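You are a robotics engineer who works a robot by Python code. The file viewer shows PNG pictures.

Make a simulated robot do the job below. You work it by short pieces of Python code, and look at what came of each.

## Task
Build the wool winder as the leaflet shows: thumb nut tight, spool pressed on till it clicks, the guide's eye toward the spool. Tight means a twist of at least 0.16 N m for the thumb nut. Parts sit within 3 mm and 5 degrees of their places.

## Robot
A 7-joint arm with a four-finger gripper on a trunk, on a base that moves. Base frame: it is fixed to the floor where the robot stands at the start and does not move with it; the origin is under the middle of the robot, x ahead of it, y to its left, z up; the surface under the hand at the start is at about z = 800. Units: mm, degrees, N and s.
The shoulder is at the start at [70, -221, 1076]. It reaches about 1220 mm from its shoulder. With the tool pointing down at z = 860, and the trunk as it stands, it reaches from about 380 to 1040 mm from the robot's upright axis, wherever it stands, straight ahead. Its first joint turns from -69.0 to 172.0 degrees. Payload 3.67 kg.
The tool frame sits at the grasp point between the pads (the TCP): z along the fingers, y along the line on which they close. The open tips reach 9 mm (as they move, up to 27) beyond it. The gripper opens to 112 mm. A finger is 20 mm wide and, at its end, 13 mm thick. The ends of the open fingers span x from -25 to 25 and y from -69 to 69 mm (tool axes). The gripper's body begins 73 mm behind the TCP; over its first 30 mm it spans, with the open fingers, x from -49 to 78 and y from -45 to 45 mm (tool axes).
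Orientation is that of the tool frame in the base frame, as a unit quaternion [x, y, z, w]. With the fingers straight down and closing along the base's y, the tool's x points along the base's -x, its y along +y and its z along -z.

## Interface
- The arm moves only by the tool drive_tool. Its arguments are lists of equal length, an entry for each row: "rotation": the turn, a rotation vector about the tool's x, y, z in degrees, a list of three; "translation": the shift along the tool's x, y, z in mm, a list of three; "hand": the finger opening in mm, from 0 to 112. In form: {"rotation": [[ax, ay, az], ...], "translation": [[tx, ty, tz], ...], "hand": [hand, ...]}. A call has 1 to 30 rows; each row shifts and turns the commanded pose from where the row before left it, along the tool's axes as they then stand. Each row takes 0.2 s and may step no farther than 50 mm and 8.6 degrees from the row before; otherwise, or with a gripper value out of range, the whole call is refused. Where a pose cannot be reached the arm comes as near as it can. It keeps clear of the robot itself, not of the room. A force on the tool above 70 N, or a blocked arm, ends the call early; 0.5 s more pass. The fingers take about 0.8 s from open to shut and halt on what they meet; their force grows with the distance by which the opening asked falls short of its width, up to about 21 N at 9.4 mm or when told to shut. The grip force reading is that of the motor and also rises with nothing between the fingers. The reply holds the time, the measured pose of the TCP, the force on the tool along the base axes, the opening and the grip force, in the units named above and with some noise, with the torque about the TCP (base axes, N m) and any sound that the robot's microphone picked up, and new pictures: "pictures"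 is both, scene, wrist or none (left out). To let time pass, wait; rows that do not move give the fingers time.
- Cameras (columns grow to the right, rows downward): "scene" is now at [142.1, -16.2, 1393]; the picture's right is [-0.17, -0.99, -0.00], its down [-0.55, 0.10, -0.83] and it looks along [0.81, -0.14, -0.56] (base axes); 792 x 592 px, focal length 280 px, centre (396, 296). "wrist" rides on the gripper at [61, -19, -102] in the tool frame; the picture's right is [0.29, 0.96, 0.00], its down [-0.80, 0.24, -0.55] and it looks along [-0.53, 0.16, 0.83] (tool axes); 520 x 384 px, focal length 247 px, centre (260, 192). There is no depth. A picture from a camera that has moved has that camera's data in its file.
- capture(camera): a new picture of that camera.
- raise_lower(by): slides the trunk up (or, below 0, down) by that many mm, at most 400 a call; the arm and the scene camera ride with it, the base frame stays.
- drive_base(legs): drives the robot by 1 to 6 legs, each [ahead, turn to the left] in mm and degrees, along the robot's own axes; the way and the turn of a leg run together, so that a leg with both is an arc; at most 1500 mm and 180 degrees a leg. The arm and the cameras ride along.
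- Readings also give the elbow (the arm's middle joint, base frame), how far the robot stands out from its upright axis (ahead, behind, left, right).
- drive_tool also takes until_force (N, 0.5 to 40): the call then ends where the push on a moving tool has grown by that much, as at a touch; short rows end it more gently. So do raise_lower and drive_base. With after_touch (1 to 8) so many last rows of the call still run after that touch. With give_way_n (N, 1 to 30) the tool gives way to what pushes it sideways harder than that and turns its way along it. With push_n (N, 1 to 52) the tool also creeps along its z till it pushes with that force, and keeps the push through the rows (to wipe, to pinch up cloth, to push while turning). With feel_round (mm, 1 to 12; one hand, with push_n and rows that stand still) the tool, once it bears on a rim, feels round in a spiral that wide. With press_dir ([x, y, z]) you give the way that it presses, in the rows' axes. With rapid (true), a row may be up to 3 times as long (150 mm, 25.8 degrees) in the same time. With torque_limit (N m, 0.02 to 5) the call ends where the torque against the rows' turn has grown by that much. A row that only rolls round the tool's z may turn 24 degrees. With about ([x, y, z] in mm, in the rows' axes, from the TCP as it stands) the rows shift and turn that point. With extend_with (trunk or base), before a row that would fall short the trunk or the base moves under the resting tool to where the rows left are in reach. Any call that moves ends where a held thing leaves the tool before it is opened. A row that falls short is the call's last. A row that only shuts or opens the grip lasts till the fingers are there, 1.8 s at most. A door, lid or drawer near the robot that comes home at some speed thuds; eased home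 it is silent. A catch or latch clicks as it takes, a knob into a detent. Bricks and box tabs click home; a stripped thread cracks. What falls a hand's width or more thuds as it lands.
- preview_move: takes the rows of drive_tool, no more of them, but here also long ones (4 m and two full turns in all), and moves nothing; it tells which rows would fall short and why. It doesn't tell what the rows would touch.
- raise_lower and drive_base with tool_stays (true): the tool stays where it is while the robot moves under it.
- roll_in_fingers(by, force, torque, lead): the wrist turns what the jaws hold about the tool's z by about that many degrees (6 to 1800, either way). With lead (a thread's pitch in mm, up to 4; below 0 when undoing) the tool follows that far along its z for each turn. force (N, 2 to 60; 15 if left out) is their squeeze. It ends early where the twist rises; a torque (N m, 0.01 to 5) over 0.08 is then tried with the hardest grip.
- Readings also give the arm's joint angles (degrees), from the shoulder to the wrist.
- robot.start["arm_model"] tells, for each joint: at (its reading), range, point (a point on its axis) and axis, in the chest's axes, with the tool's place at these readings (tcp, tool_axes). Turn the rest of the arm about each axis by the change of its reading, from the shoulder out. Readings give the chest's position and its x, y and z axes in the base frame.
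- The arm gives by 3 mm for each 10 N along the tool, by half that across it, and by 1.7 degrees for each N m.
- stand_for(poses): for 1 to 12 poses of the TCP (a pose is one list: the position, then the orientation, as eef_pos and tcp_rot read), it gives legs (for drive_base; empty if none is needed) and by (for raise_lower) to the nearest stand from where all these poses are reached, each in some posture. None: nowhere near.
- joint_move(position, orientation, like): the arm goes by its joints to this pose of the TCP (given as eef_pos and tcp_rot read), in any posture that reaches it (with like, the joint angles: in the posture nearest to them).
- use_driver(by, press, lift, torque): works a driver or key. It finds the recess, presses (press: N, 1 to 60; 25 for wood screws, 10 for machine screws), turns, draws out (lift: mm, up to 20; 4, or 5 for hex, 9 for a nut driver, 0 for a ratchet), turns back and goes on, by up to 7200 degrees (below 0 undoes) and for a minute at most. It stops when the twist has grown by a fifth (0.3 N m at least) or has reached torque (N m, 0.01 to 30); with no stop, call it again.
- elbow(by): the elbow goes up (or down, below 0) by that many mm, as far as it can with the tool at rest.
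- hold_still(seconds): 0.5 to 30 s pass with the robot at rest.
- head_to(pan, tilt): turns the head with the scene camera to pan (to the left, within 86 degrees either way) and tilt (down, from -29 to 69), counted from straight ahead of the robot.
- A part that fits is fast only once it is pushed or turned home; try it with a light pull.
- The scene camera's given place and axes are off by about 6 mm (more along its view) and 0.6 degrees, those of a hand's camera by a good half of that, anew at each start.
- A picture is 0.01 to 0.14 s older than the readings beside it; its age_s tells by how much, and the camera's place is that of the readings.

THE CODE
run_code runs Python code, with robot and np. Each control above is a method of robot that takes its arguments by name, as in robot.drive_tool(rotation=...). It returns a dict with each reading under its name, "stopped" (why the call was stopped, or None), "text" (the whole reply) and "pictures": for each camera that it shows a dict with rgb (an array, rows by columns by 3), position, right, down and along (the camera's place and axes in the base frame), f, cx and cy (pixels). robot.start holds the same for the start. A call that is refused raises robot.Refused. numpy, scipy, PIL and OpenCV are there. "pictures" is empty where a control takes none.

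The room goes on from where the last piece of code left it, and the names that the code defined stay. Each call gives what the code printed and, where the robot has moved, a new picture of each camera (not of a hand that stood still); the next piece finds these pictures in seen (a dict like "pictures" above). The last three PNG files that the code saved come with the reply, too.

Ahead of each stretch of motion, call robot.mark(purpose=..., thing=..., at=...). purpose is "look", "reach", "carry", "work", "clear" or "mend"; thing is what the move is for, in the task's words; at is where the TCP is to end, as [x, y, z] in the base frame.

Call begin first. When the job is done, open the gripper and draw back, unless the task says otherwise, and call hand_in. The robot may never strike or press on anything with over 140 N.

Request:
begin()

```text
The code runs in /workdir/runs/start0.
time: 0.0
eef_pos: [596.6, 119.1, 1123.9]
tcp_rot: [0.0, 1.0, 0.0, 0.0]
contact_force: [-0.7, 0.4, -0.4]
wrist_torque: [0.0, -0.04, -0.01]
grip_width: 112.0
finger_force: 0.0
joint angles: [162.0, -5.6, 35.5, 102.7, -7.0, -59.6, 39.0]
elbow: [255.9, -149.7, 1556.7]
trunk travel left (down, up): [-524.0, 316.0]
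robot x, y, heading: [-2.2, 0.3, -0.1]
stands out: [664.0, 280.0, 300.0, 300.0]
chest position: [-0.2, -0.3, 1076.5]
chest axes: [[1.0, 0.0, -0.0001], [0.0, 1.0, 0.0001], [0.0001, -0.0001, 1.0]]
head pan, tilt: [-9.9, 34.2]
at 0 s; pictures: scene, wrist
```

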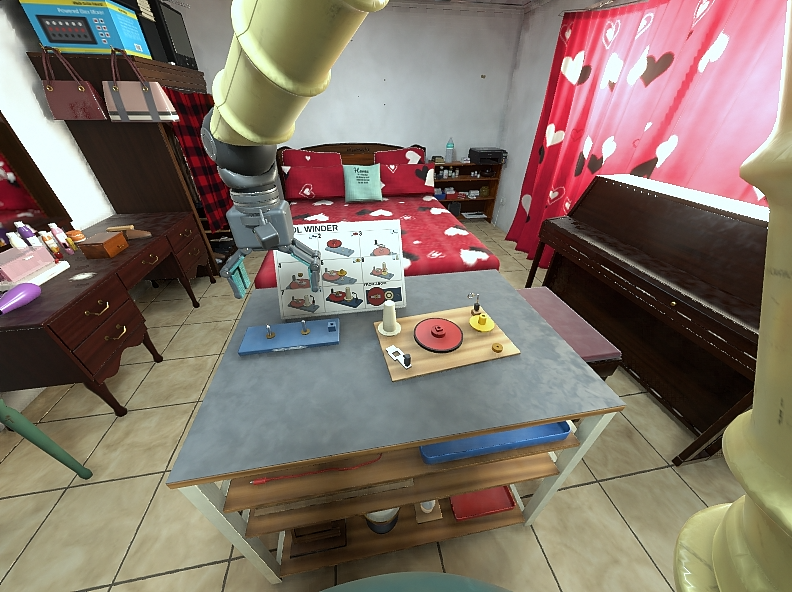

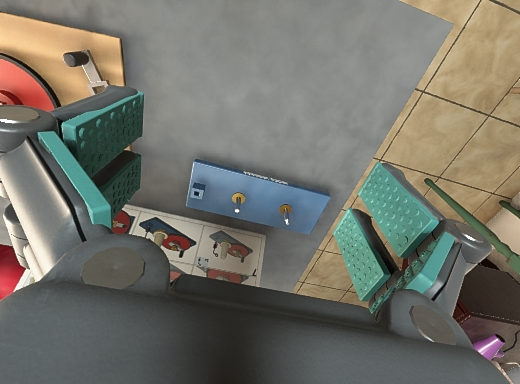

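```python
from PIL import Image
import cv2, json
print(robot.start.keys())
for k,v in robot.start.items():
    if k not in('pictures',): print(k, v)
P=robot.start['pictures']
for c in P: print(c,{k:v for k,v in P[c].items() if k!='rgb'})
def crop(p,box,s,name):
    im=Image.fromarray(p['rgb'] if isinstance(p,dict) else p).crop(box)
    im=im.resize((int(im.width*s),int(im.height*s)),Image.BICUBIC); im.save(name)
crop(P['scene'],(265,210,415,330),7,'a.png')
crop(P['scene'],(365,280,535,390),7,'b.png')
crop(P['scene'],(225,300,355,370),8,'c.png')
```

```text
dict_keys(['stopped', 'text', 'time', 'eef_pos', 'tcp_rot', 'contact_force', 'wrist_torque', 'grip_width', 'finger_force', 'joint angles', 'elbow', 'trunk travel left (down, up)', 'robot x, y, heading', 'stands out', 'chest position', 'chest axes', 'head pan, tilt', 'pictures', 'arm_model'])
stopped None
text time: 0.0
eef_pos: [596.6, 119.1, 1123.9]
tcp_rot: [0.0, 1.0, 0.0, 0.0]
contact_force: [-0.7, 0.4, -0.4]
wrist_torque: [0.0, -0.04, -0.01]
grip_width: 112.0
finger_force: 0.0
joint angles: [162.0, -5.6, 35.5, 102.7, -7.0, -59.6, 39.0]
elbow: [255.9, -149.7, 1556.7]
trunk travel left (down, up): [-524.0, 316.0]
robot x, y, heading: [-2.2, 0.3, -0.1]
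stands out: [664.0, 280.0, 300.0, 300.0]
chest position: [-0.2, -0.3, 1076.5]
chest axes: [[1.0, 0.0, -0.0001], [0.0, 1.0, 0.0001], [0.0001, -0.0001, 1.0]]
head pan, tilt: [-9.9, 34.2]
time 0.0
eef_pos [596.6, 119.1, 1123.9]
tcp_rot [0.0, 1.0, 0.0, 0.0]
contact_force [-0.7, 0.4, -0.4]
wrist_torque [0.0, -0.04, -0.01]
grip_width 112.0
finger_force 0.0
joint angles [162.0, -5.6, 35.5, 102.7, -7.0, -59.6, 39.0]
elbow [255.9, -149.7, 1556.7]
trunk travel left (down, up) [-524.0, 316.0]
robot x, y, heading [-2.2, 0.3, -0.1]
stands out [664.0, 280.0, 300.0, 300.0]
chest position [-0.2, -0.3, 1076.5]
chest axes [[1.0, 0.0, -0.0001], [0.0, 1.0, 0.0001], [0.0001, -0.0001, 1.0]]
head pan, tilt [-9.9, 34.2]
arm_model {'at': [161.96, -5.59, 35.53, 102.66, -6.97, -59.61, 38.98], 'range': [[-66.0, 170.0], [-23.0, 147.0], [-147.0, 147.0], [2.0, 144.0], [-164.0, 164.0], [-115.0, 115.0], [-172.0, 172.0]], 'point': [[69.9, -136.0, 0.1], [69.9, -221.3, 0.1], [117.9, -206.1, 147.8], [257.7, -149.5, 481.0], [377.7, -58.0, 434.7], [596.5, 119.2, 269.6], [596.6, 119.2, 214.6]], 'axis': [[0.0, -1.0, 0.0001], [0.9509, 0.0, -0.3095], [0.3081, 0.0976, 0.9464], [-0.5772, 0.8099, 0.1044], [0.6704, 0.5429, -0.5057], [0.6295, -0.777, 0.0003], [0.0004, -0.0001, -1.0]], 'slides': [False, False, False, False, False, False, False], 'tcp': [596.6, 119.2, 48.1], 'tool_axes': [[-1.0, -0.0006, -0.0004], [-0.0006, 1.0, -0.0001], [0.0004, -0.0001, -1.0]]}
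scene {'position': array([ 142.1,  -16.2, 1393. ]), 'right': array([-1.718e-01, -9.851e-01, -1.000e-04]), 'down': array([-0.5543,  0.0968, -0.8267]), 'along': array([ 0.8144, -0.142 , -0.5627]), 'f': 279.9, 'cx': 396.0, 'cy': 296.0, 'age_s': 0.039}
wrist {'position': array([ 535.4,   99.5, 1225.1]), 'right': array([-2.887e-01,  9.574e-01, -5.000e-04]), 'down': array([0.7969, 0.2405, 0.5542]), 'along': array([ 0.5307,  0.1596, -0.8324]), 'f': 246.9, 'cx': 260.0, 'cy': 192.0, 'age_s': 0.042}
at 0 s; pictures: a.png, b.png, c.png
```

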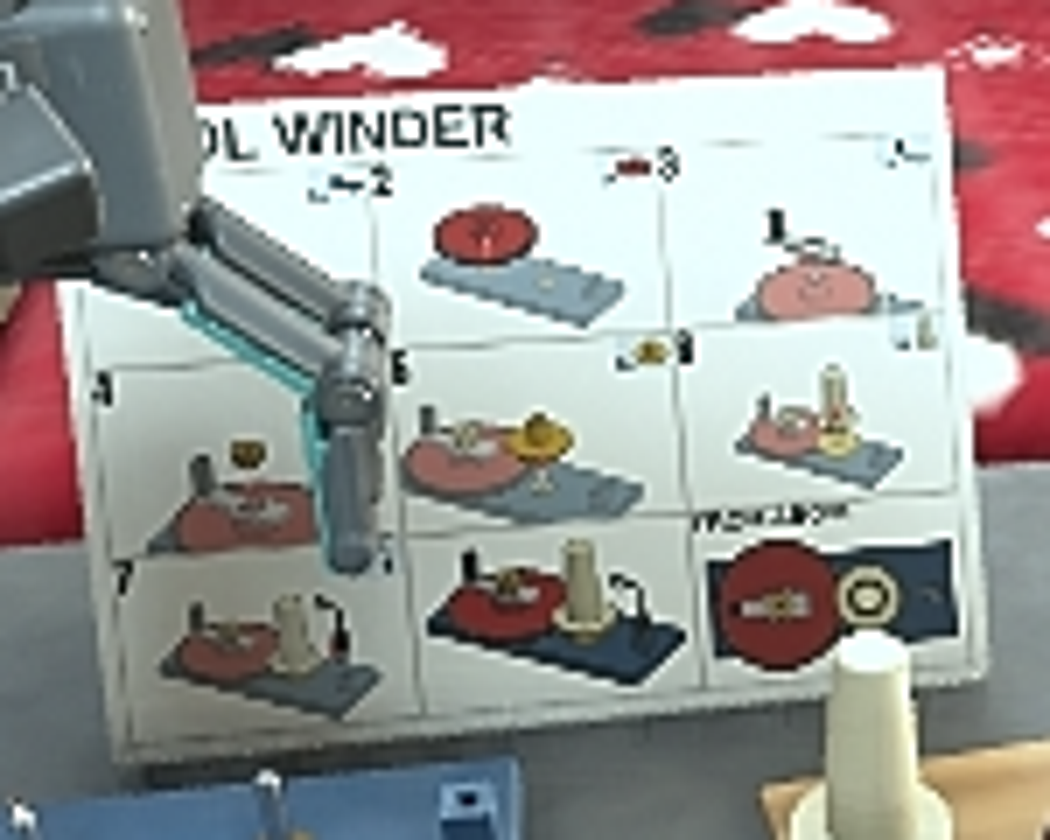

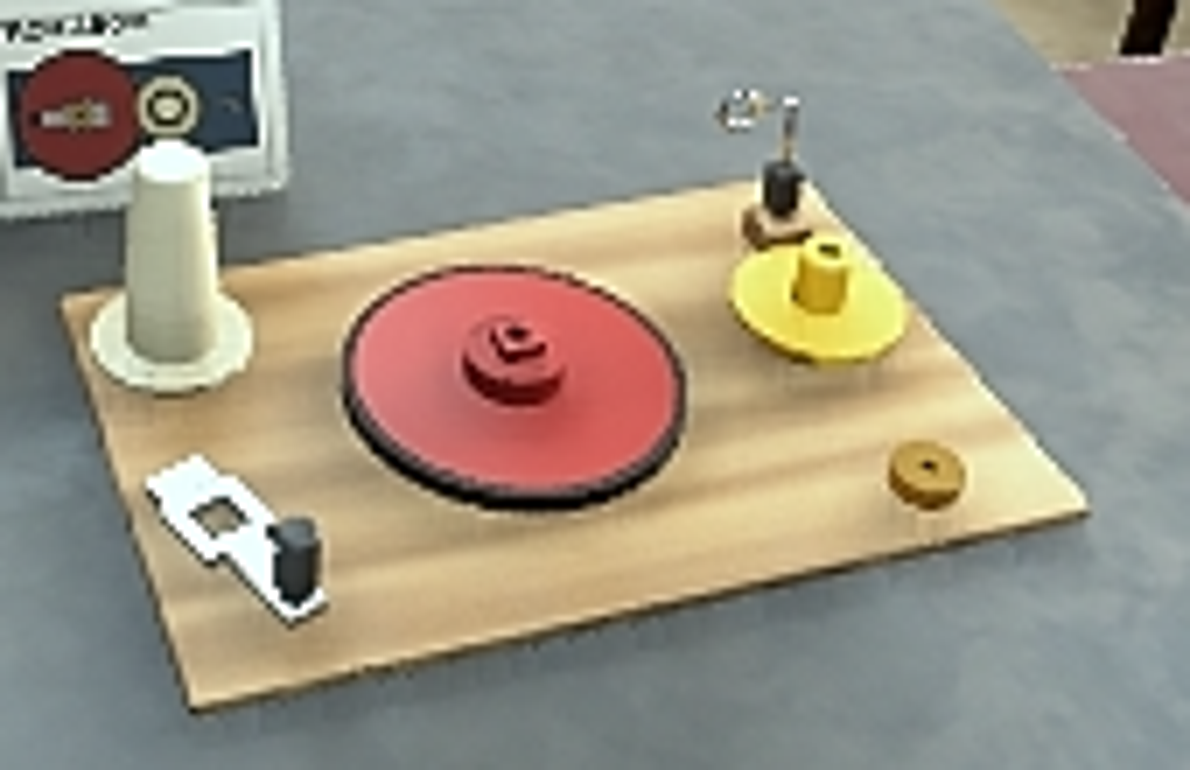

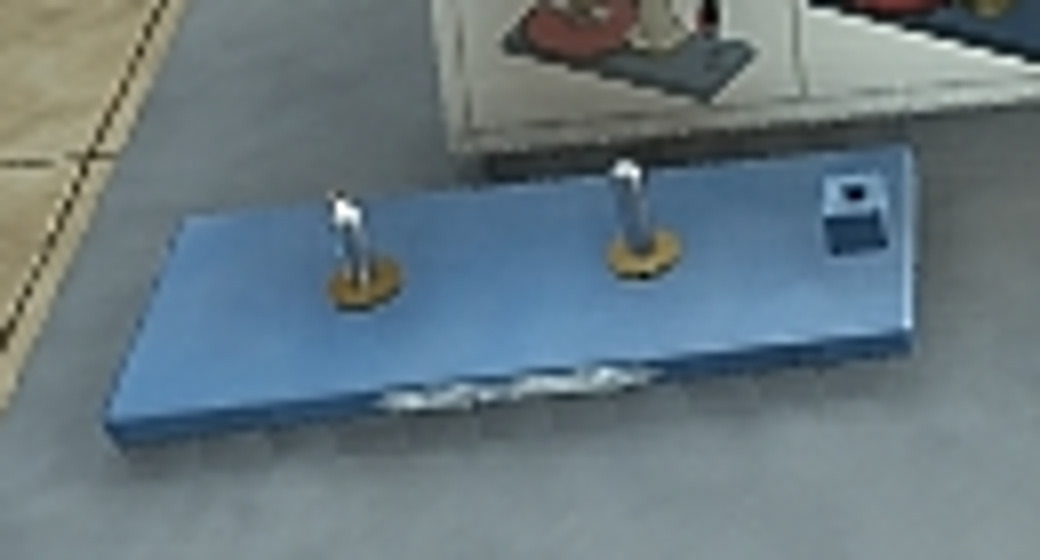

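```python
from scipy.spatial.transform import Rotation as R
def avg(cam,n=8):
    ps=[robot.capture(camera=cam)['pictures'][cam] for i in range(n)]
    p=dict(ps[-1]); p['rgb']=np.clip(np.mean([q['rgb'].astype(float) for q in ps],0),0,255).astype(np.uint8)
    for k in('position','right','down','along'): p[k]=np.mean([q[k] for q in ps],0)
    return p
def ray(p,u,v):
    d=np.array(p['along'])+(u-p['cx'])/p['f']*np.array(p['right'])+(v-p['cy'])/p['f']*np.array(p['down'])
    return np.array(p['position'],float),d/np.linalg.norm(d)
def atz(p,u,v,z):
    o,d=ray(p,u,v); return o+d*(z-o[2])/d[2]
def proj(p,X):
    d=np.array(X,float)-p['position']; z=d@p['along']
    return np.stack([p['cx']+p['f']*(d@p['right'])/z,p['cy']+p['f']*(d@p['down'])/z],-1)
def tri(obs):
    A=np.zeros((3,3));b=np.zeros(3)
    for p,u,v in obs:
        o,d=ray(p,u,v);M=np.eye(3)-np.outer(d,d);A+=M;b+=M@o
    X=np.linalg.solve(A,b)
    return X,[np.round(proj(p,X)-[u,v],1) for p,u,v in obs]
from PIL import ImageDraw
def gcrop(p,box,s,name,step=10,pts=None):
    im=Image.fromarray(p['rgb']).crop(box)
    im=im.resize((int(im.width*s),int(im.height*s)),Image.BICUBIC)
    d=ImageDraw.Draw(im)
    for x in range(-(-box[0]//step)*step,box[2],step):
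        X=(x-box[0])*s; d.line([X,0,X,8],fill=(255,0,255)); d.text((X+2,8),str(x),fill=(255,0,255))
    for y in range(-(-box[1]//step)*step,box[3],step):
        Y=(y-box[1])*s; d.line([0,Y,8,Y],fill=(255,0,255)); d.text((10,Y-4),str(y),fill=(255,0,255))
    if pts is not None:
        for u,v in pts:
            X=(u-box[0])*s;Y=(v-box[1])*s; d.ellipse([X-1.5,Y-1.5,X+1.5,Y+1.5],fill=(0,255,0))
    im.save(name)
S0=avg('scene',12); W0=avg('wrist',12)
gcrop(S0,(265,210,415,330),7,'a.png')
gcrop(W0,(170,140,350,250),6,'b.png')
im=Image.fromarray(W0['rgb']).crop((90,190,280,300)).rotate(180).resize((1140,660),Image.BICUBIC); im.save('c.png')
for n,uv,z in[('pinA base',(270.5,336),815),('pinB base',(305.3,331.5),815),('socket',(331.7,324),830),('wheel',(438.5,335),820),('spool',(389.5,328.5),812),('crank',(396.5,354),812),('nut',(497.5,347),818),('yellow',(482,323),820),('guide',(476,312),815)]:
    print(n,atz(S0,*uv,z).round(1))
print(robot.capture(camera='scene')['text'])
```

```text
pinA base [831.7 250.  815. ]
pinB base [834.6 147.9 815. ]
socket [838.6  65.8 830. ]
wheel [ 743.1 -251.3  820. ]
spool [ 807.2 -111.4  812. ]
crank [ 695.6 -114.1  812. ]
nut [ 666.9 -404.4  818. ]
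yellow [ 773.7 -404.5  820. ]
guide [ 837.2 -412.3  815. ]
taken
at 0 s; pictures: a.png, b.png, c.png
```

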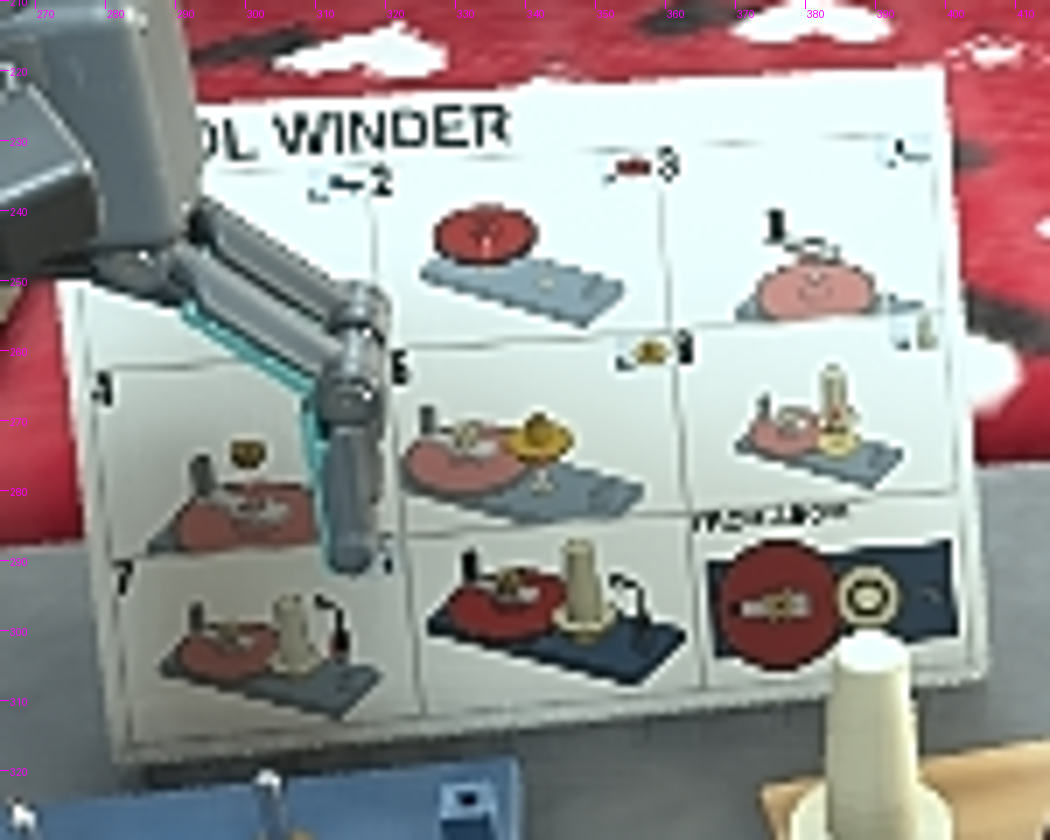

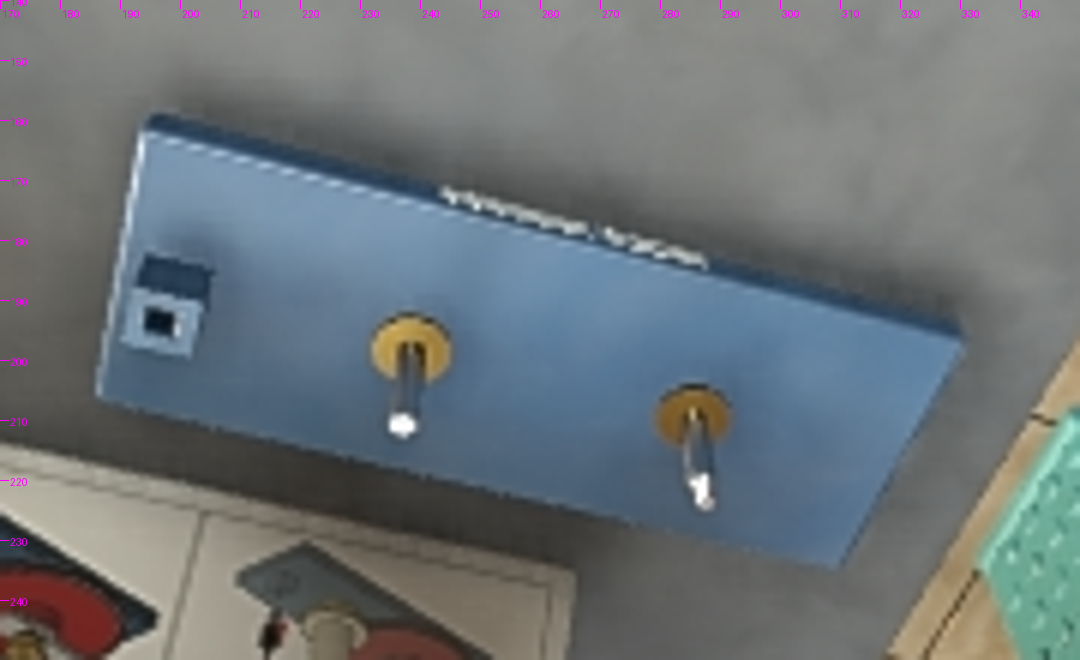

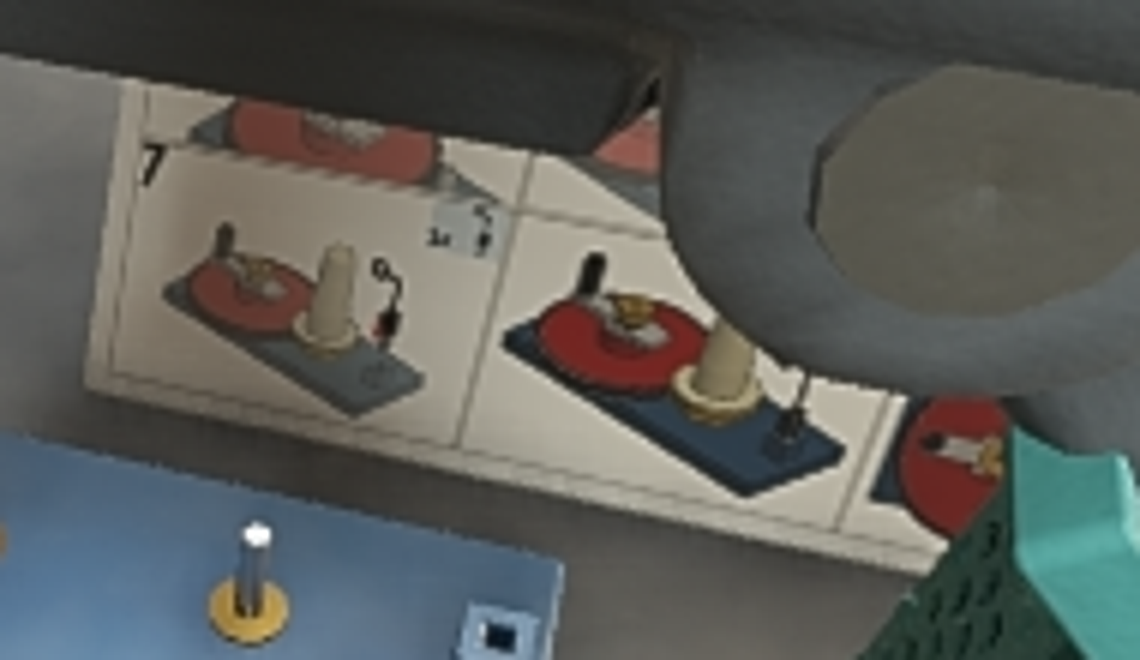

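```python
F={'A wash':((270.6,335.6),(285.7,209.2)),'B wash':((305.6,331.5),(238.3,198.1)),'B top':((303.2,321.4),(237,210.6)),'A top':((267.4,324.7),(287.4,223.3)),'sock':((331.7,324),(196.6,193.4)),
'c nl':((238.2,352.8),(330.8,197)),'c fl':((248,327.2),(309.5,234.3)),'c fr':((339,318.4),(186,205.7)),'c nr':((339.2,341),(193.5,161.5))}
for k,(a,b) in F.items():
    X,e=tri([(S0,*a),(W0,*b)]); print(k,X.round(1),e)
gcrop(S0,(375,290,465,380),11,'a.png')
gcrop(S0,(450,280,530,365),11,'b.png')
gcrop(W0,(0,10,140,130),7,'c.png')
```

```text
A wash [806.9 237.  837.3] [array([ 1. , -0.1]), array([1.3, 0.2])]
B wash [806.4 139.1 839. ] [array([ 0.4, -0.2]), array([ 0.7, -0.1])]
B top [806.6 139.3 877.3] [array([ 0.3, -0.1]), array([ 0.5, -0.1])]
A top [810.1 237.5 875.9] [array([ 0.9, -0. ]), array([1.1, 0.2])]
sock [806.5  61.9 856.1] [array([ 0.1, -0. ]), array([ 0.1, -0. ])]
c nl [761.7 316.7 825.4] [array([1.3, 0.1]), array([1.5, 0.6])]
c fl [856.5 310.2 837.3] [array([1.4, 0.1]), array([1.7, 0.7])]
c fr [860.3  43.3 831.7] [array([-0.1,  0.1]), array([-0.2,  0.1])]
c nr [760.4  43.3 827.5] [array([ 0.1, -0.1]), array([ 0.2, -0. ])]
at 0 s; pictures: a.png, b.png, c.png
```

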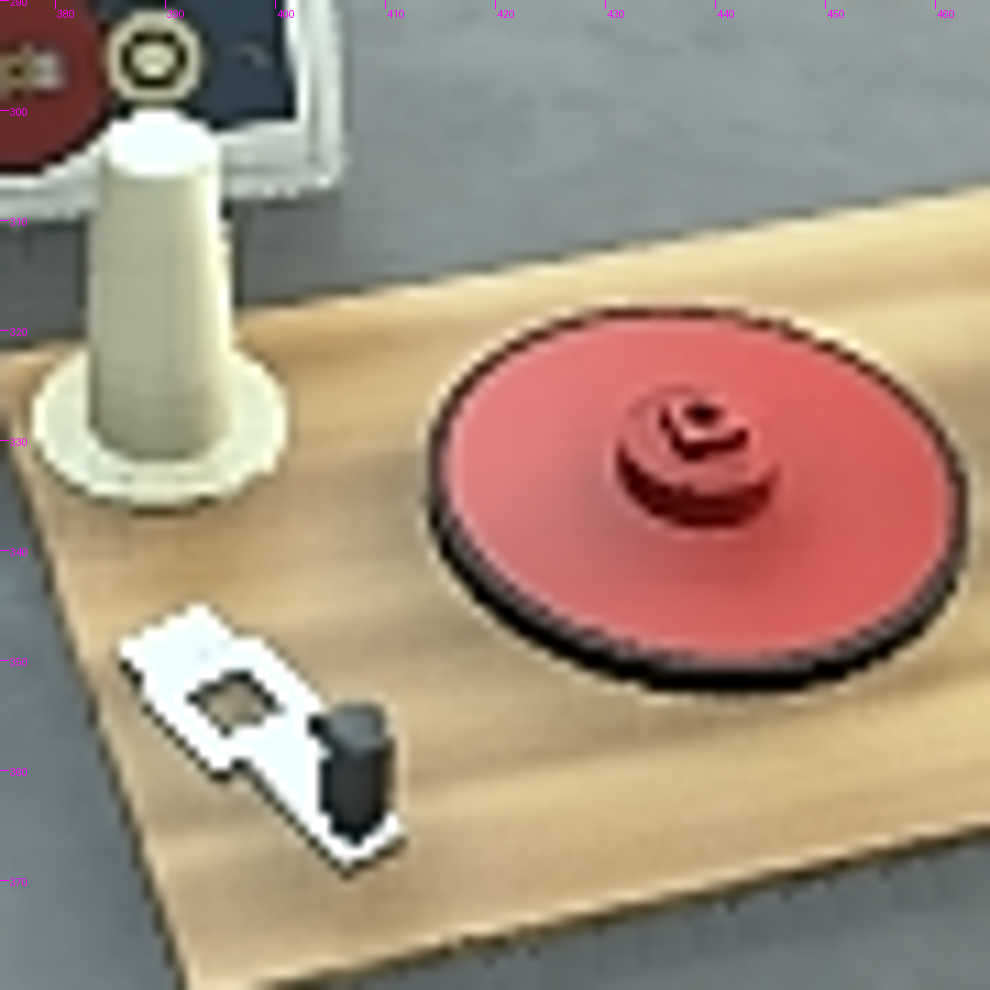

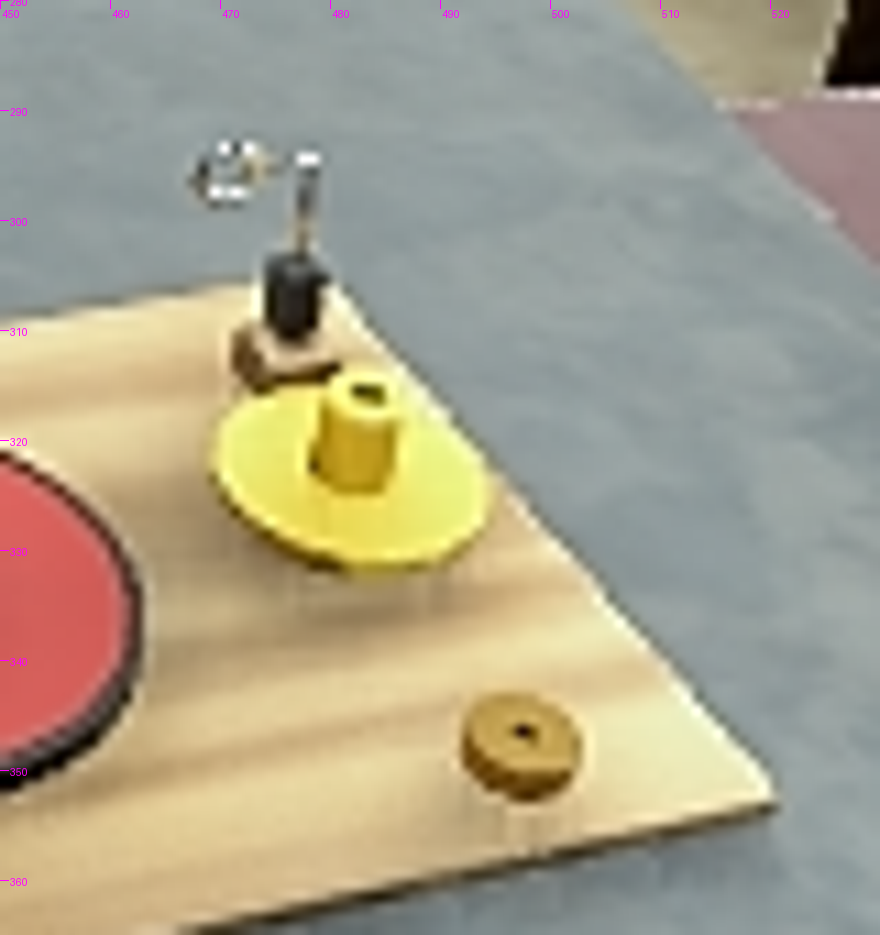

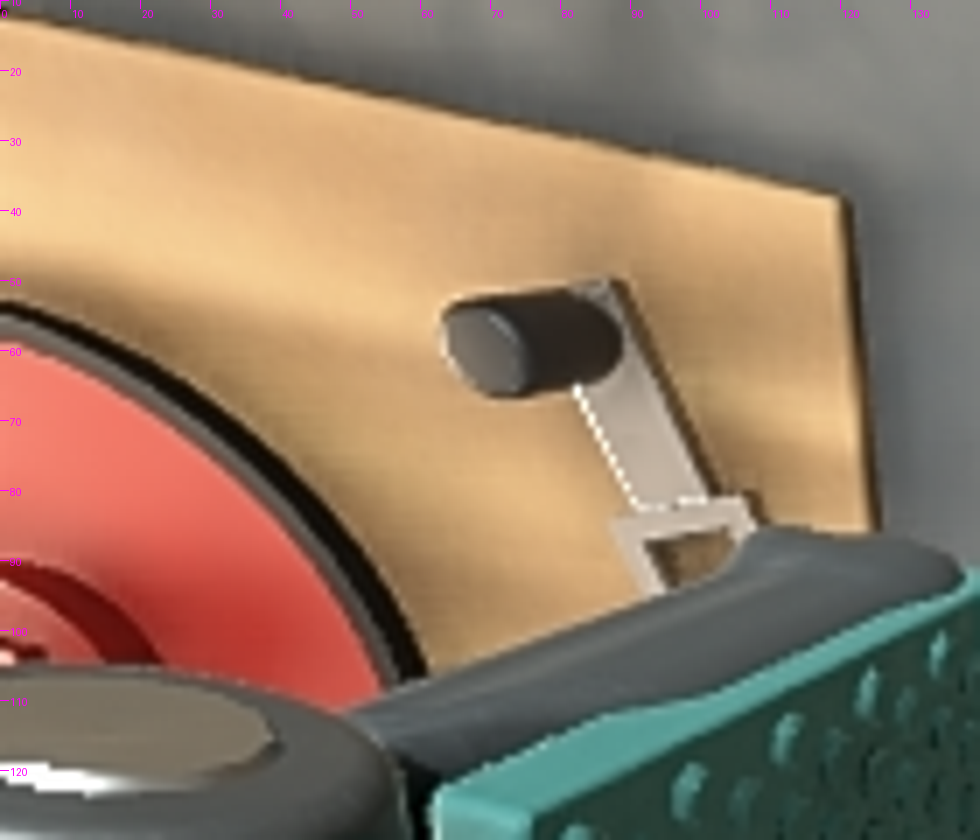

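```python
from scipy.spatial.transform import Slerp
R0=R.from_quat([0,1,0,0])
def yawR(a): return R.from_euler('z',a,degrees=True)*R0
last=dict(robot.start); hand=112.0
VIEWS={'W0':W0}; W0['pos']=np.array(last['eef_pos']); W0['rot']=R.from_quat(last['tcp_rot'])
def pose(): return np.array(last['eef_pos'],float),R.from_quat(last['tcp_rot'])
def yaw_of(r):
    e=(r*R0.inv()).as_euler('zyx',degrees=True); return e.round(2)
def show(r):
    print('t',r['time'],'pos',r['eef_pos'],'ypr',yaw_of(R.from_quat(r['tcp_rot'])),'F',r['contact_force'],'T',r['wrist_torque'],'w',r['grip_width'],'ff',r['finger_force'],'stop',r['stopped'])
def plan(wps,v=40,w=7.5,start=None,blend=True,h0=None):
    # wps: list of (pos, rot, hand); smooth rows through them
    p,r=start or pose(); h=hand if h0 is None else h0
    Ps=[p]+[np.array(x[0],float) for x in wps]; Rs=[r]+[x[1] for x in wps]; Hs=[h]+[x[2] for x in wps]
    L=[max(np.linalg.norm(Ps[i+1]-Ps[i])/v,np.degrees((Rs[i].inv()*Rs[i+1]).magnitude())/w,1e-3) for i in range(len(wps))]
    T=np.r_[0,np.cumsum(L)]; n=int(np.ceil(T[-1]+1.0)) if T[-1]>0.6 else 1
    wts=np.ones(n)
    if n>=3: wts[0]=wts[-1]=0.5
    s=np.cumsum(wts)/wts.sum()*T[-1]; s[-1]=T[-1]
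    sl=Slerp(T,R.concatenate(Rs)); Pa=np.array(Ps)
    rows=dict(rotation=[],translation=[],hand=[])
    for t in s:
        q=np.array([np.interp(t,T,Pa[:,k]) for k in range(3)]); rq=sl(min(t,T[-1]))
        rows['translation'].append([float(x) for x in r.inv().apply(q-p)])
        rows['rotation'].append([float(x) for x in (r.inv()*rq).as_rotvec(degrees=True)])
        rows['hand'].append(float(np.interp(t,T,Hs))); p,r=q,rq
    return rows
def do(rows,**kw):
    global last,hand
    r=robot.drive_tool(**rows,**kw); last=r; hand=rows['hand'][-1]; show(r); return r
def go(wps,v=40,w=7.5,**kw): return do(plan(wps,v,w),**kw)
def snap(name,n=8):
    p=avg('wrist',n); p['pos'],p['rot']=pose(); p['w']=last['grip_width']; VIEWS[name]=p; return p
rows=plan([((750,175,960),yawR(0),112)])
print(robot.preview_move(**rows)['text'])
robot.mark(purpose='look',thing='pins of the winder base',at=[750,175,960])
r=do(rows); print(r['text'])
W1=snap('W1'); print({k:v for k,v in W1.items() if k!='rgb'})
gcrop(W1,(100,100,400,300),4,'a.png')
```

```text
every row is in reach
t 1.9 pos [751.3, 175.7, 961.7] ypr [ 0.    0.11 -0.11] F [0.4, 0.1, 0.5] T [-0.02, -0.04, 0.0] w 112.0 ff 0.0 stop None
time: 1.9
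eef_pos: [751.3, 175.7, 961.7]
tcp_rot: [0.0, 1.0, -0.001, -0.001]
contact_force: [0.4, 0.1, 0.5]
wrist_torque: [-0.02, -0.04, 0.0]
grip_width: 112.0
finger_force: 0.0
joint angles: [138.1, -13.3, 31.0, 83.5, -13.9, -55.1, 39.8]
elbow: [430.0, -85.2, 1426.6]
joints allow a turn about the tool's z of: [10.0, -240.0]
trunk travel left (down, up): [-524.0, 316.0]
robot x, y, heading: [-2.2, 0.3, -0.1]
stands out: [820.0, 280.0, 300.0, 302.0]
chest position: [-0.5, -0.0, 1076.5]
chest axes: [[1.0, 0.0, 0.0001], [0.0, 1.0, -0.0002], [-0.0001, 0.0002, 1.0]]
head pan, tilt: [-9.9, 34.2]
{'position': array([ 689.2,  156.1, 1062.6]), 'right': array([-2.881e-01,  9.576e-01,  3.000e-04]), 'down': array([0.798 , 0.2399, 0.5528]), 'along': array([ 0.5293,  0.1596, -0.8333]), 'f': 246.9, 'cx': 260.0, 'cy': 192.0, 'age_s': 0.038, 'pos': array([751.3, 175.7, 961.7]), 'rot': Rotation.from_matrix(array([[-9.999980e-01, -1.999996e-06, -1.999996e-03],
                            [ 1.999996e-06,  9.999980e-01, -1.999996e-03],
                            [ 1.999996e-03, -1.999996e-03, -9.999960e-01]])), 'w': 112.0}
at 2 s; pictures: scene, wrist, a.png
```

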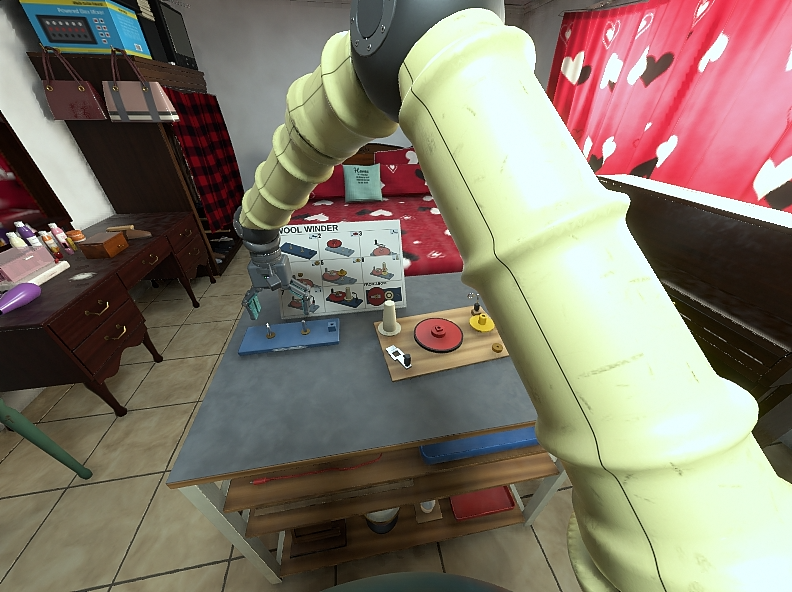

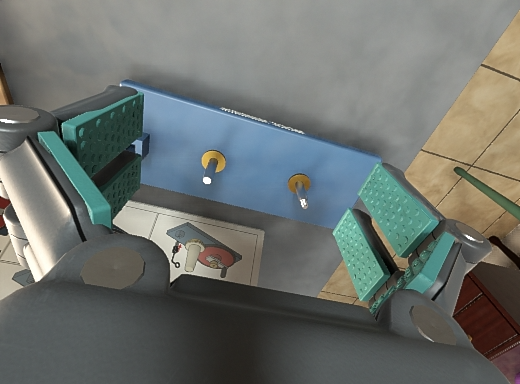

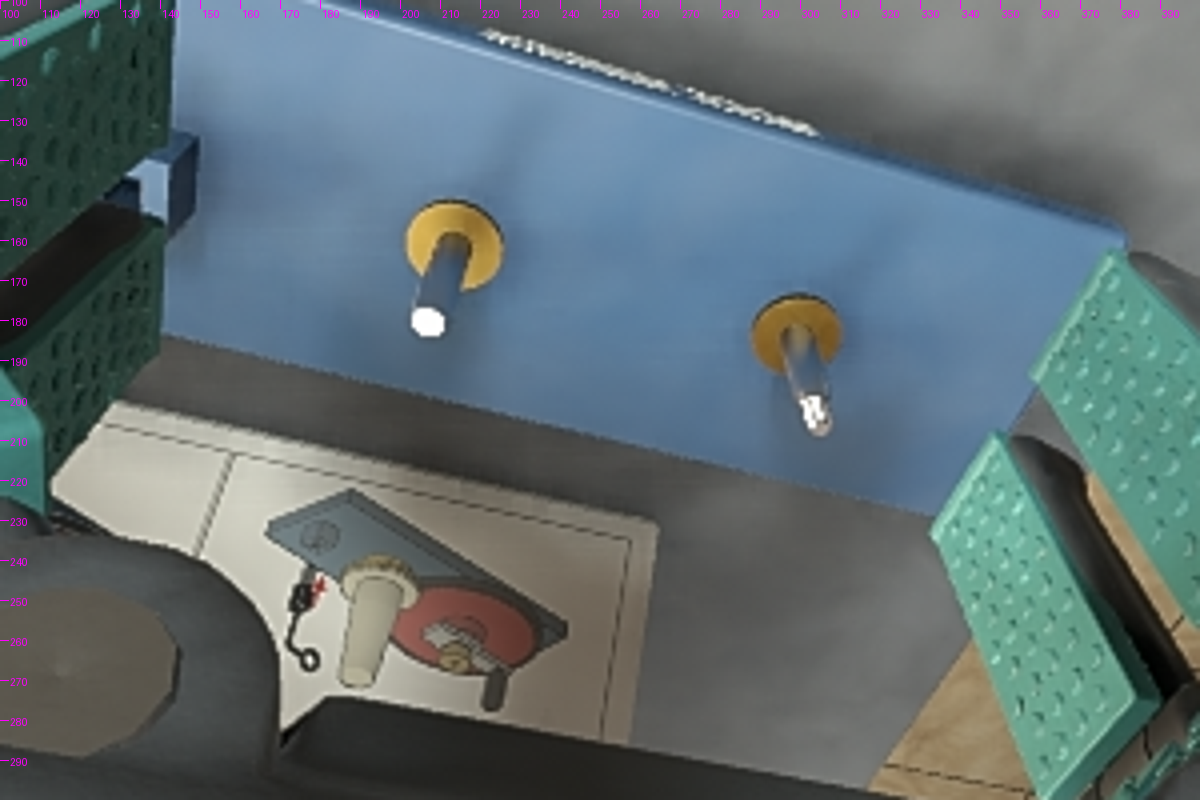

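```python
S1=avg('scene',12)
gcrop(S1,(265,210,415,330),7,'a.png')
gcrop(W1,(190,140,240,195),16,'b.png',step=5)
gcrop(W1,(275,165,325,220),16,'c.png',step=5)
```

```text
at 2 s; pictures: a.png, b.png, c.png
```

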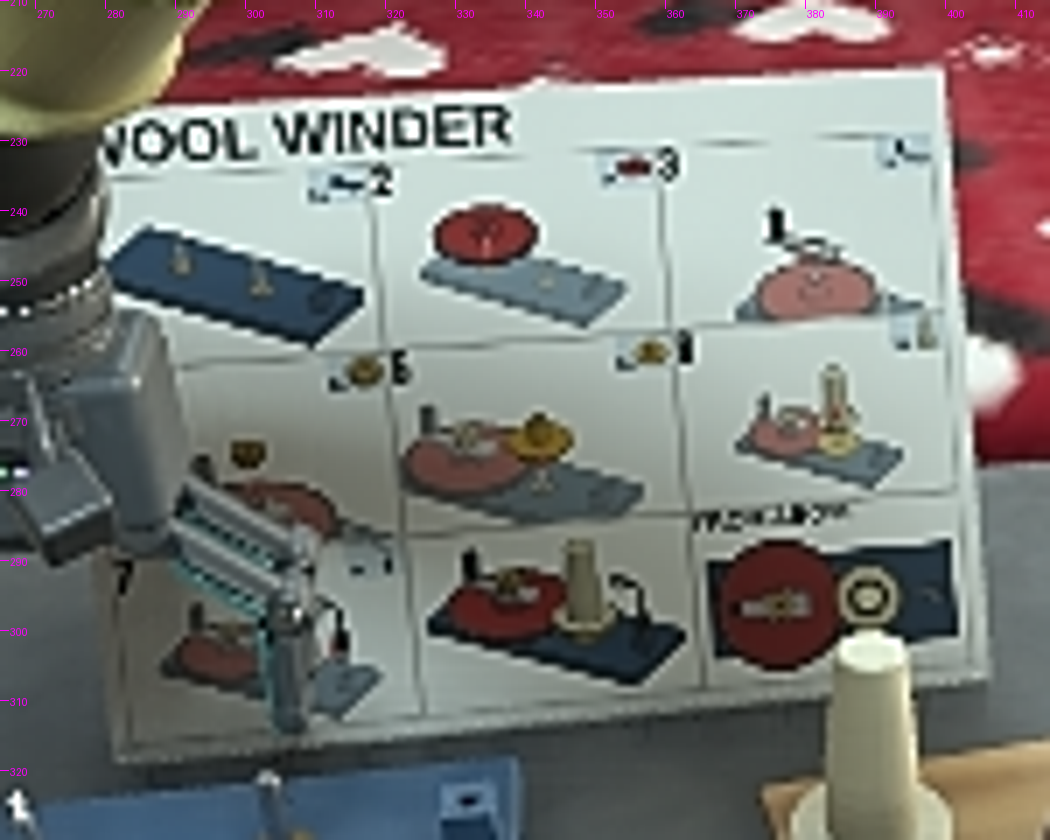

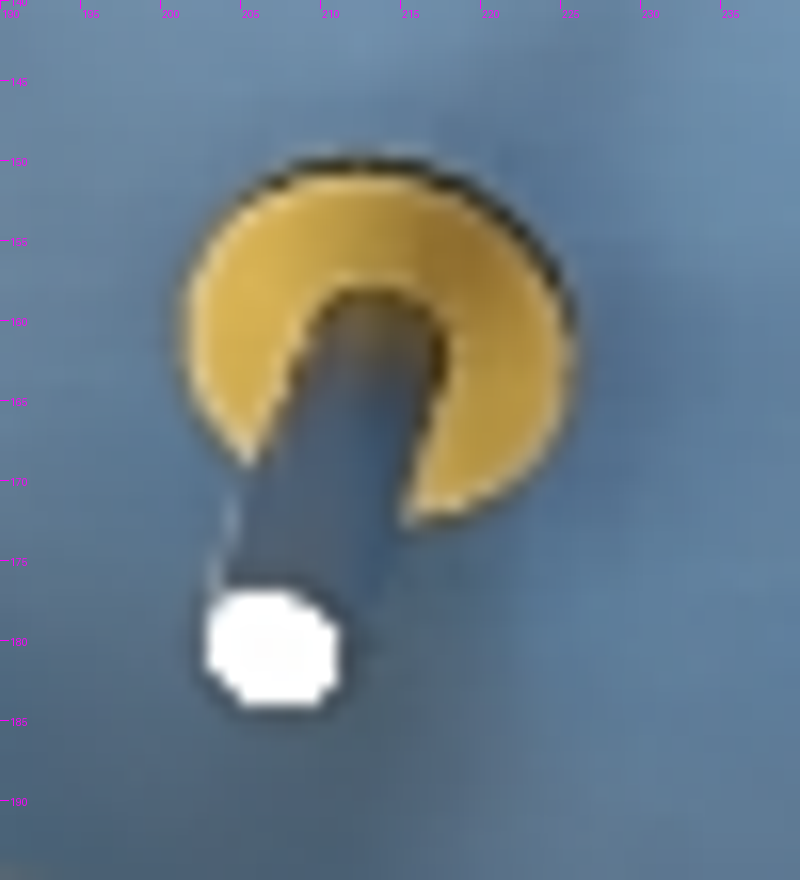

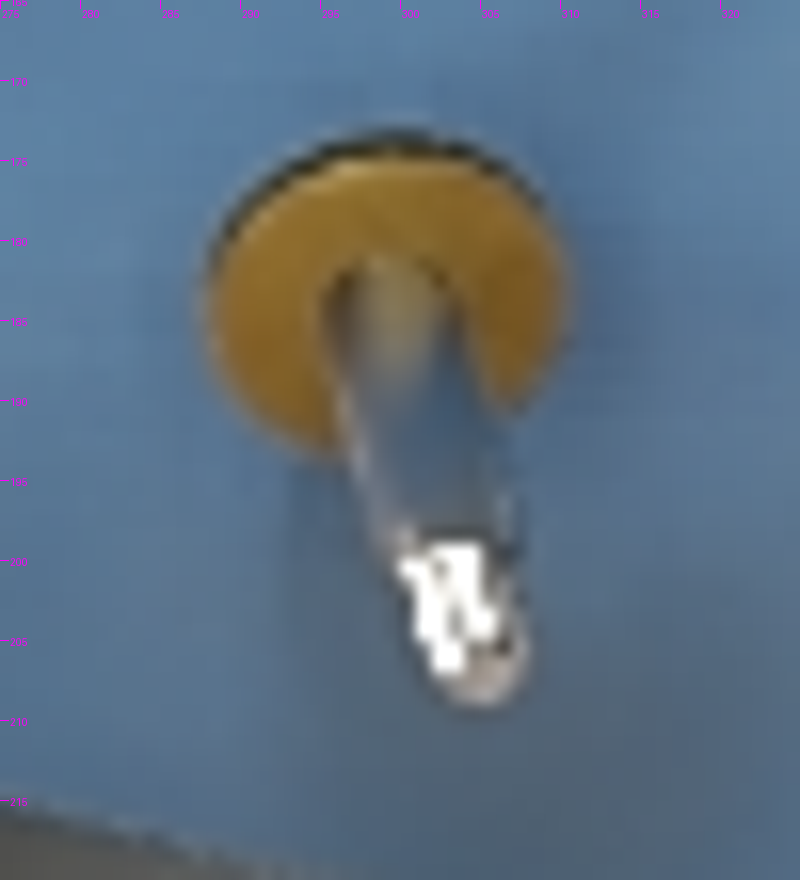

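```python
for k,a,b in[('Aw',(285.7,209.4),(299.1,184.6)),('Bw',(238.4,198.3),(213.4,161.8)),('Bt',(237,210.6),(207.1,180.6)),('At',(287.4,223.3),(305,206.3))]:
    print(k,*tri([(W0,*a),(W1,*b)]))
sq=[atz(S0,*uv,850) for uv in[(434.9,327.0),(437.6,330.2),(442.8,328.5)]]
print(np.round(sq,1)); 
def ang(a,b): return np.degrees(np.arctan2(b[1]-a[1],b[0]-a[0]))
print(ang(sq[1],sq[0]),ang(sq[2],sq[1]))
h,k=atz(S0,396.3,353.8,825),atz(S0,407,364,825);print(h,k,ang(h,k))
e,g=atz(S0,470.8,295.5,900),atz(S0,478,294.5,900);print(e,g,ang(g,e))
# nominal camera in tool
def camR(p): return R.from_matrix(np.array([p['right'],p['down'],p['along']]).T)
for p in (W0,W1):
    print(p['rot'].inv().apply(p['position']-p['pos']), (p['rot'].inv()*camR(p)).as_matrix().T.round(4))
CT=np.mean([p['rot'].inv().apply(p['position']-p['pos']) for p in (W0,W1)],0); CR=R.concatenate([p['rot'].inv()*camR(p) for p in (W0,W1)]).mean()
def vcam(pos,rot):
    M=(rot*CR).as_matrix(); return dict(position=np.array(pos)+rot.apply(CT),right=M[:,0],down=M[:,1],along=M[:,2],f=246.9,cx=260,cy=192)
pts=[(815,240,840),(815,240,875),(815,140,840),(815,62,850),(790,-110,910)]
for pos,y in[((750,60,965),0),((750,60,965),20),((745,30,970),30),((750,90,965),10)]:
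    print(pos,y,proj(vcam(pos,yawR(y)),pts).round(0).tolist())
```

```text
Aw [820.54661521 241.96142617 819.29354395] [array([0.5, 0.3]), array([-0.8, -0.4])]
Bw [824.63928652 141.41884645 813.13492907] [array([ 0.4, -0.3]), array([-0.7,  0.5])]
Bt [826.05940035 141.71075381 851.84544451] [array([ 0.3, -0.3]), array([-0.6,  0.6])]
At [809.27548633 235.4404506  877.79519231] [array([0.3, 0.3]), array([-0.7, -0.7])]
[[ 747.2 -238.8  850. ]
 [ 732.1 -242.5  850. ]
 [ 736.7 -259.8  850. ]]
13.713719065693128 105.0164504172532
[ 684.02866336 -111.50984453  825.        ] [ 642.73174123 -133.1386743   825.        ] -152.35717252828863
[ 818.0073557  -372.32774579  900.        ] [ 819.42629463 -396.8918965   900.        ] 93.305995320533
[  61.2  -19.6 -101.2] [[ 2.887e-01  9.574e-01  5.000e-04]
 [-7.969e-01  2.405e-01 -5.542e-01]
 [-5.307e-01  1.596e-01  8.324e-01]]
[  62.3016362   -19.8016362  -100.73619673] [[ 0.2881  0.9576 -0.0017]
 [-0.7969  0.2388 -0.5549]
 [-0.531   0.1612  0.8319]]
(750, 60, 965) 0 [[393.0, 212.0], [408.0, 233.0], [313.0, 192.0], [244.0, 179.0], [-8.0, 128.0]]
(750, 60, 965) 20 [[344.0, 241.0], [353.0, 263.0], [283.0, 202.0], [223.0, 170.0], [-49.0, 16.0]]
(745, 30, 970) 30 [[328.0, 260.0], [335.0, 281.0], [281.0, 219.0], [233.0, 183.0], [18.0, 13.0]]
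(750, 90, 965) 10 [[349.0, 220.0], [359.0, 241.0], [275.0, 188.0], [205.0, 163.0], [-96.0, 50.0]]
at 2 s; pictures: none, as the robot has not moved
```

```python
robot.mark(purpose='reach',thing='red wheel',at=[738,-248,835])
r=go([((755,80,958),yawR(14),112)])
W2=snap('W2'); print(W2['position'],r['pictures'].keys())
print(W2['rot'].inv().apply(W2['position']-W2['pos']))
gcrop(W2,(140,100,380,280),5,'a.png')
```

```text
t 3.1 pos [756.3, 80.5, 956.9] ypr [14.01 -0.06  0.47] F [-0.2, 0.1, 0.3] T [0.05, 0.0, 0.04] w 112.0 ff 0.1 stop None
[ 699.7   47.6 1057.5] dict_keys([])
[  62.58250102  -17.44546181 -100.92282412]
at 3 s; pictures: scene, wrist, a.png
```

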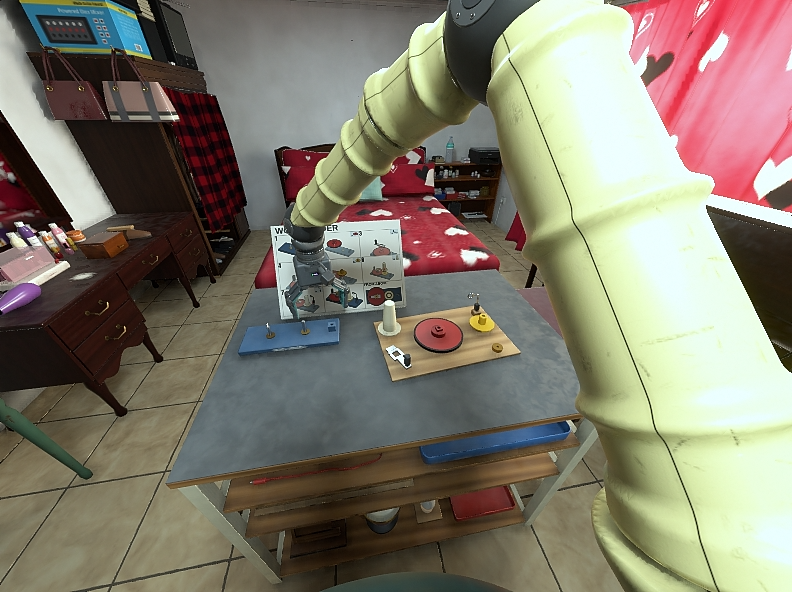

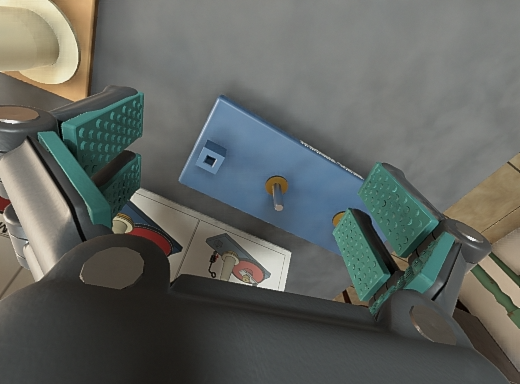

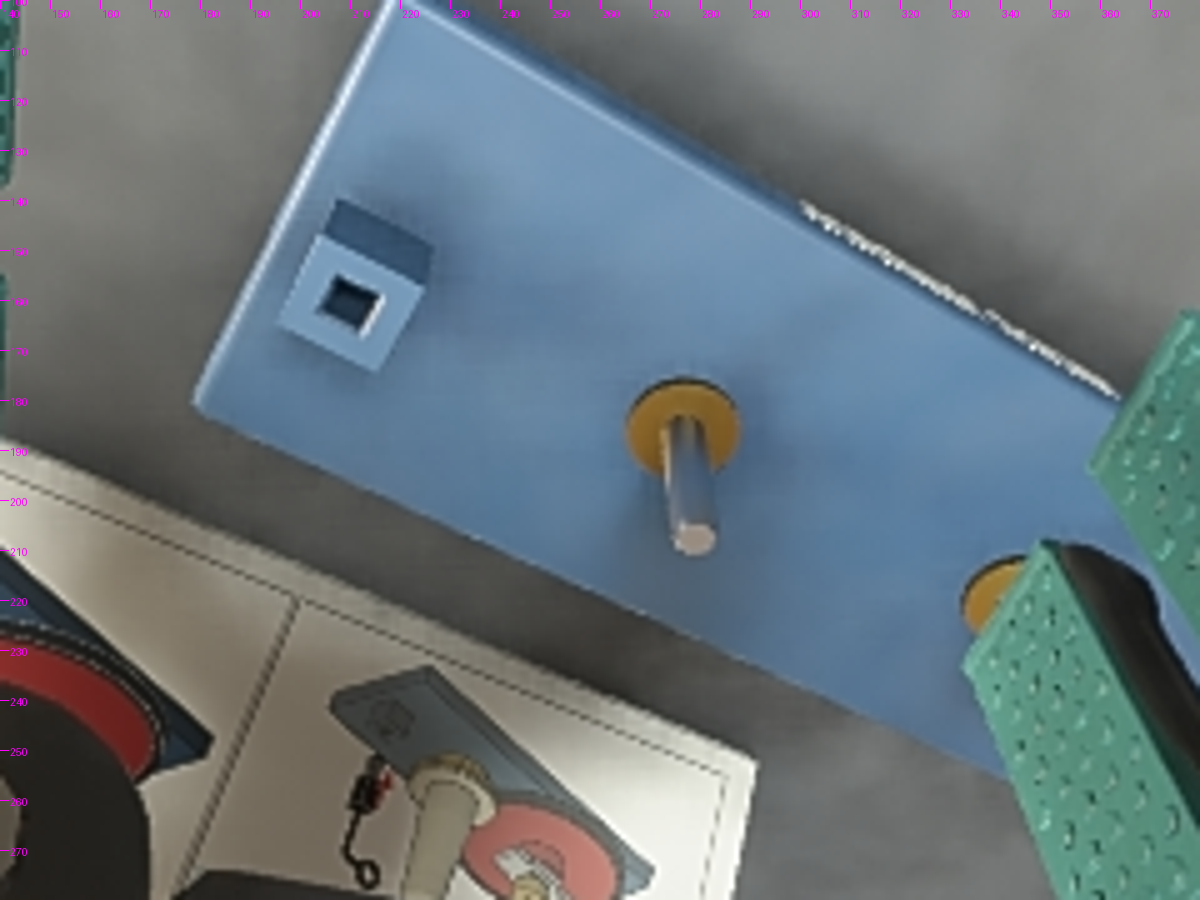

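```python
r=robot.capture(camera='wrist'); print({k:v for k,v in r.items() if k!='pictures'})
for p in (seen['wrist'],r['pictures']['wrist'],W2): print(p['position'],p['right'],p['along'],p['age_s'])
W2b=avg('wrist',10)
print(np.abs(W2b['rgb'].astype(int)-W2['rgb']).mean(), cv2.phaseCorrelate(cv2.cvtColor(W2b['rgb'],cv2.COLOR_RGB2GRAY)[90:270,150:330].astype(np.float32),cv2.cvtColor(W2['rgb'],cv2.COLOR_RGB2GRAY)[90:270,150:330].astype(np.float32)))
W2=snap('W2',10)
gcrop(W2,(175,130,235,190),16,'a.png',step=5)
gcrop(W2,(255,168,300,218),16,'b.png',step=5)
gcrop(W2,(0,0,120,110),7,'c.png')
```

```text
{'stopped': None, 'text': 'taken', 'taken': ''}
[ 699.7   47.6 1057.5] [-0.509   0.8607  0.0066] [ 0.4771  0.2885 -0.8301] 0.036
[ 699.7   47.6 1057.5] [-0.509   0.8607  0.0066] [ 0.4771  0.2885 -0.8301] 0.036
[ 699.7   47.6 1057.5] [-0.509   0.8607  0.0066] [ 0.4771  0.2885 -0.8301] 0.036
1.6147970085470085 ((0.0035312710676578263, 0.005033103778046666), 1.0023017465921096)
at 3 s; pictures: a.png, b.png, c.png
```

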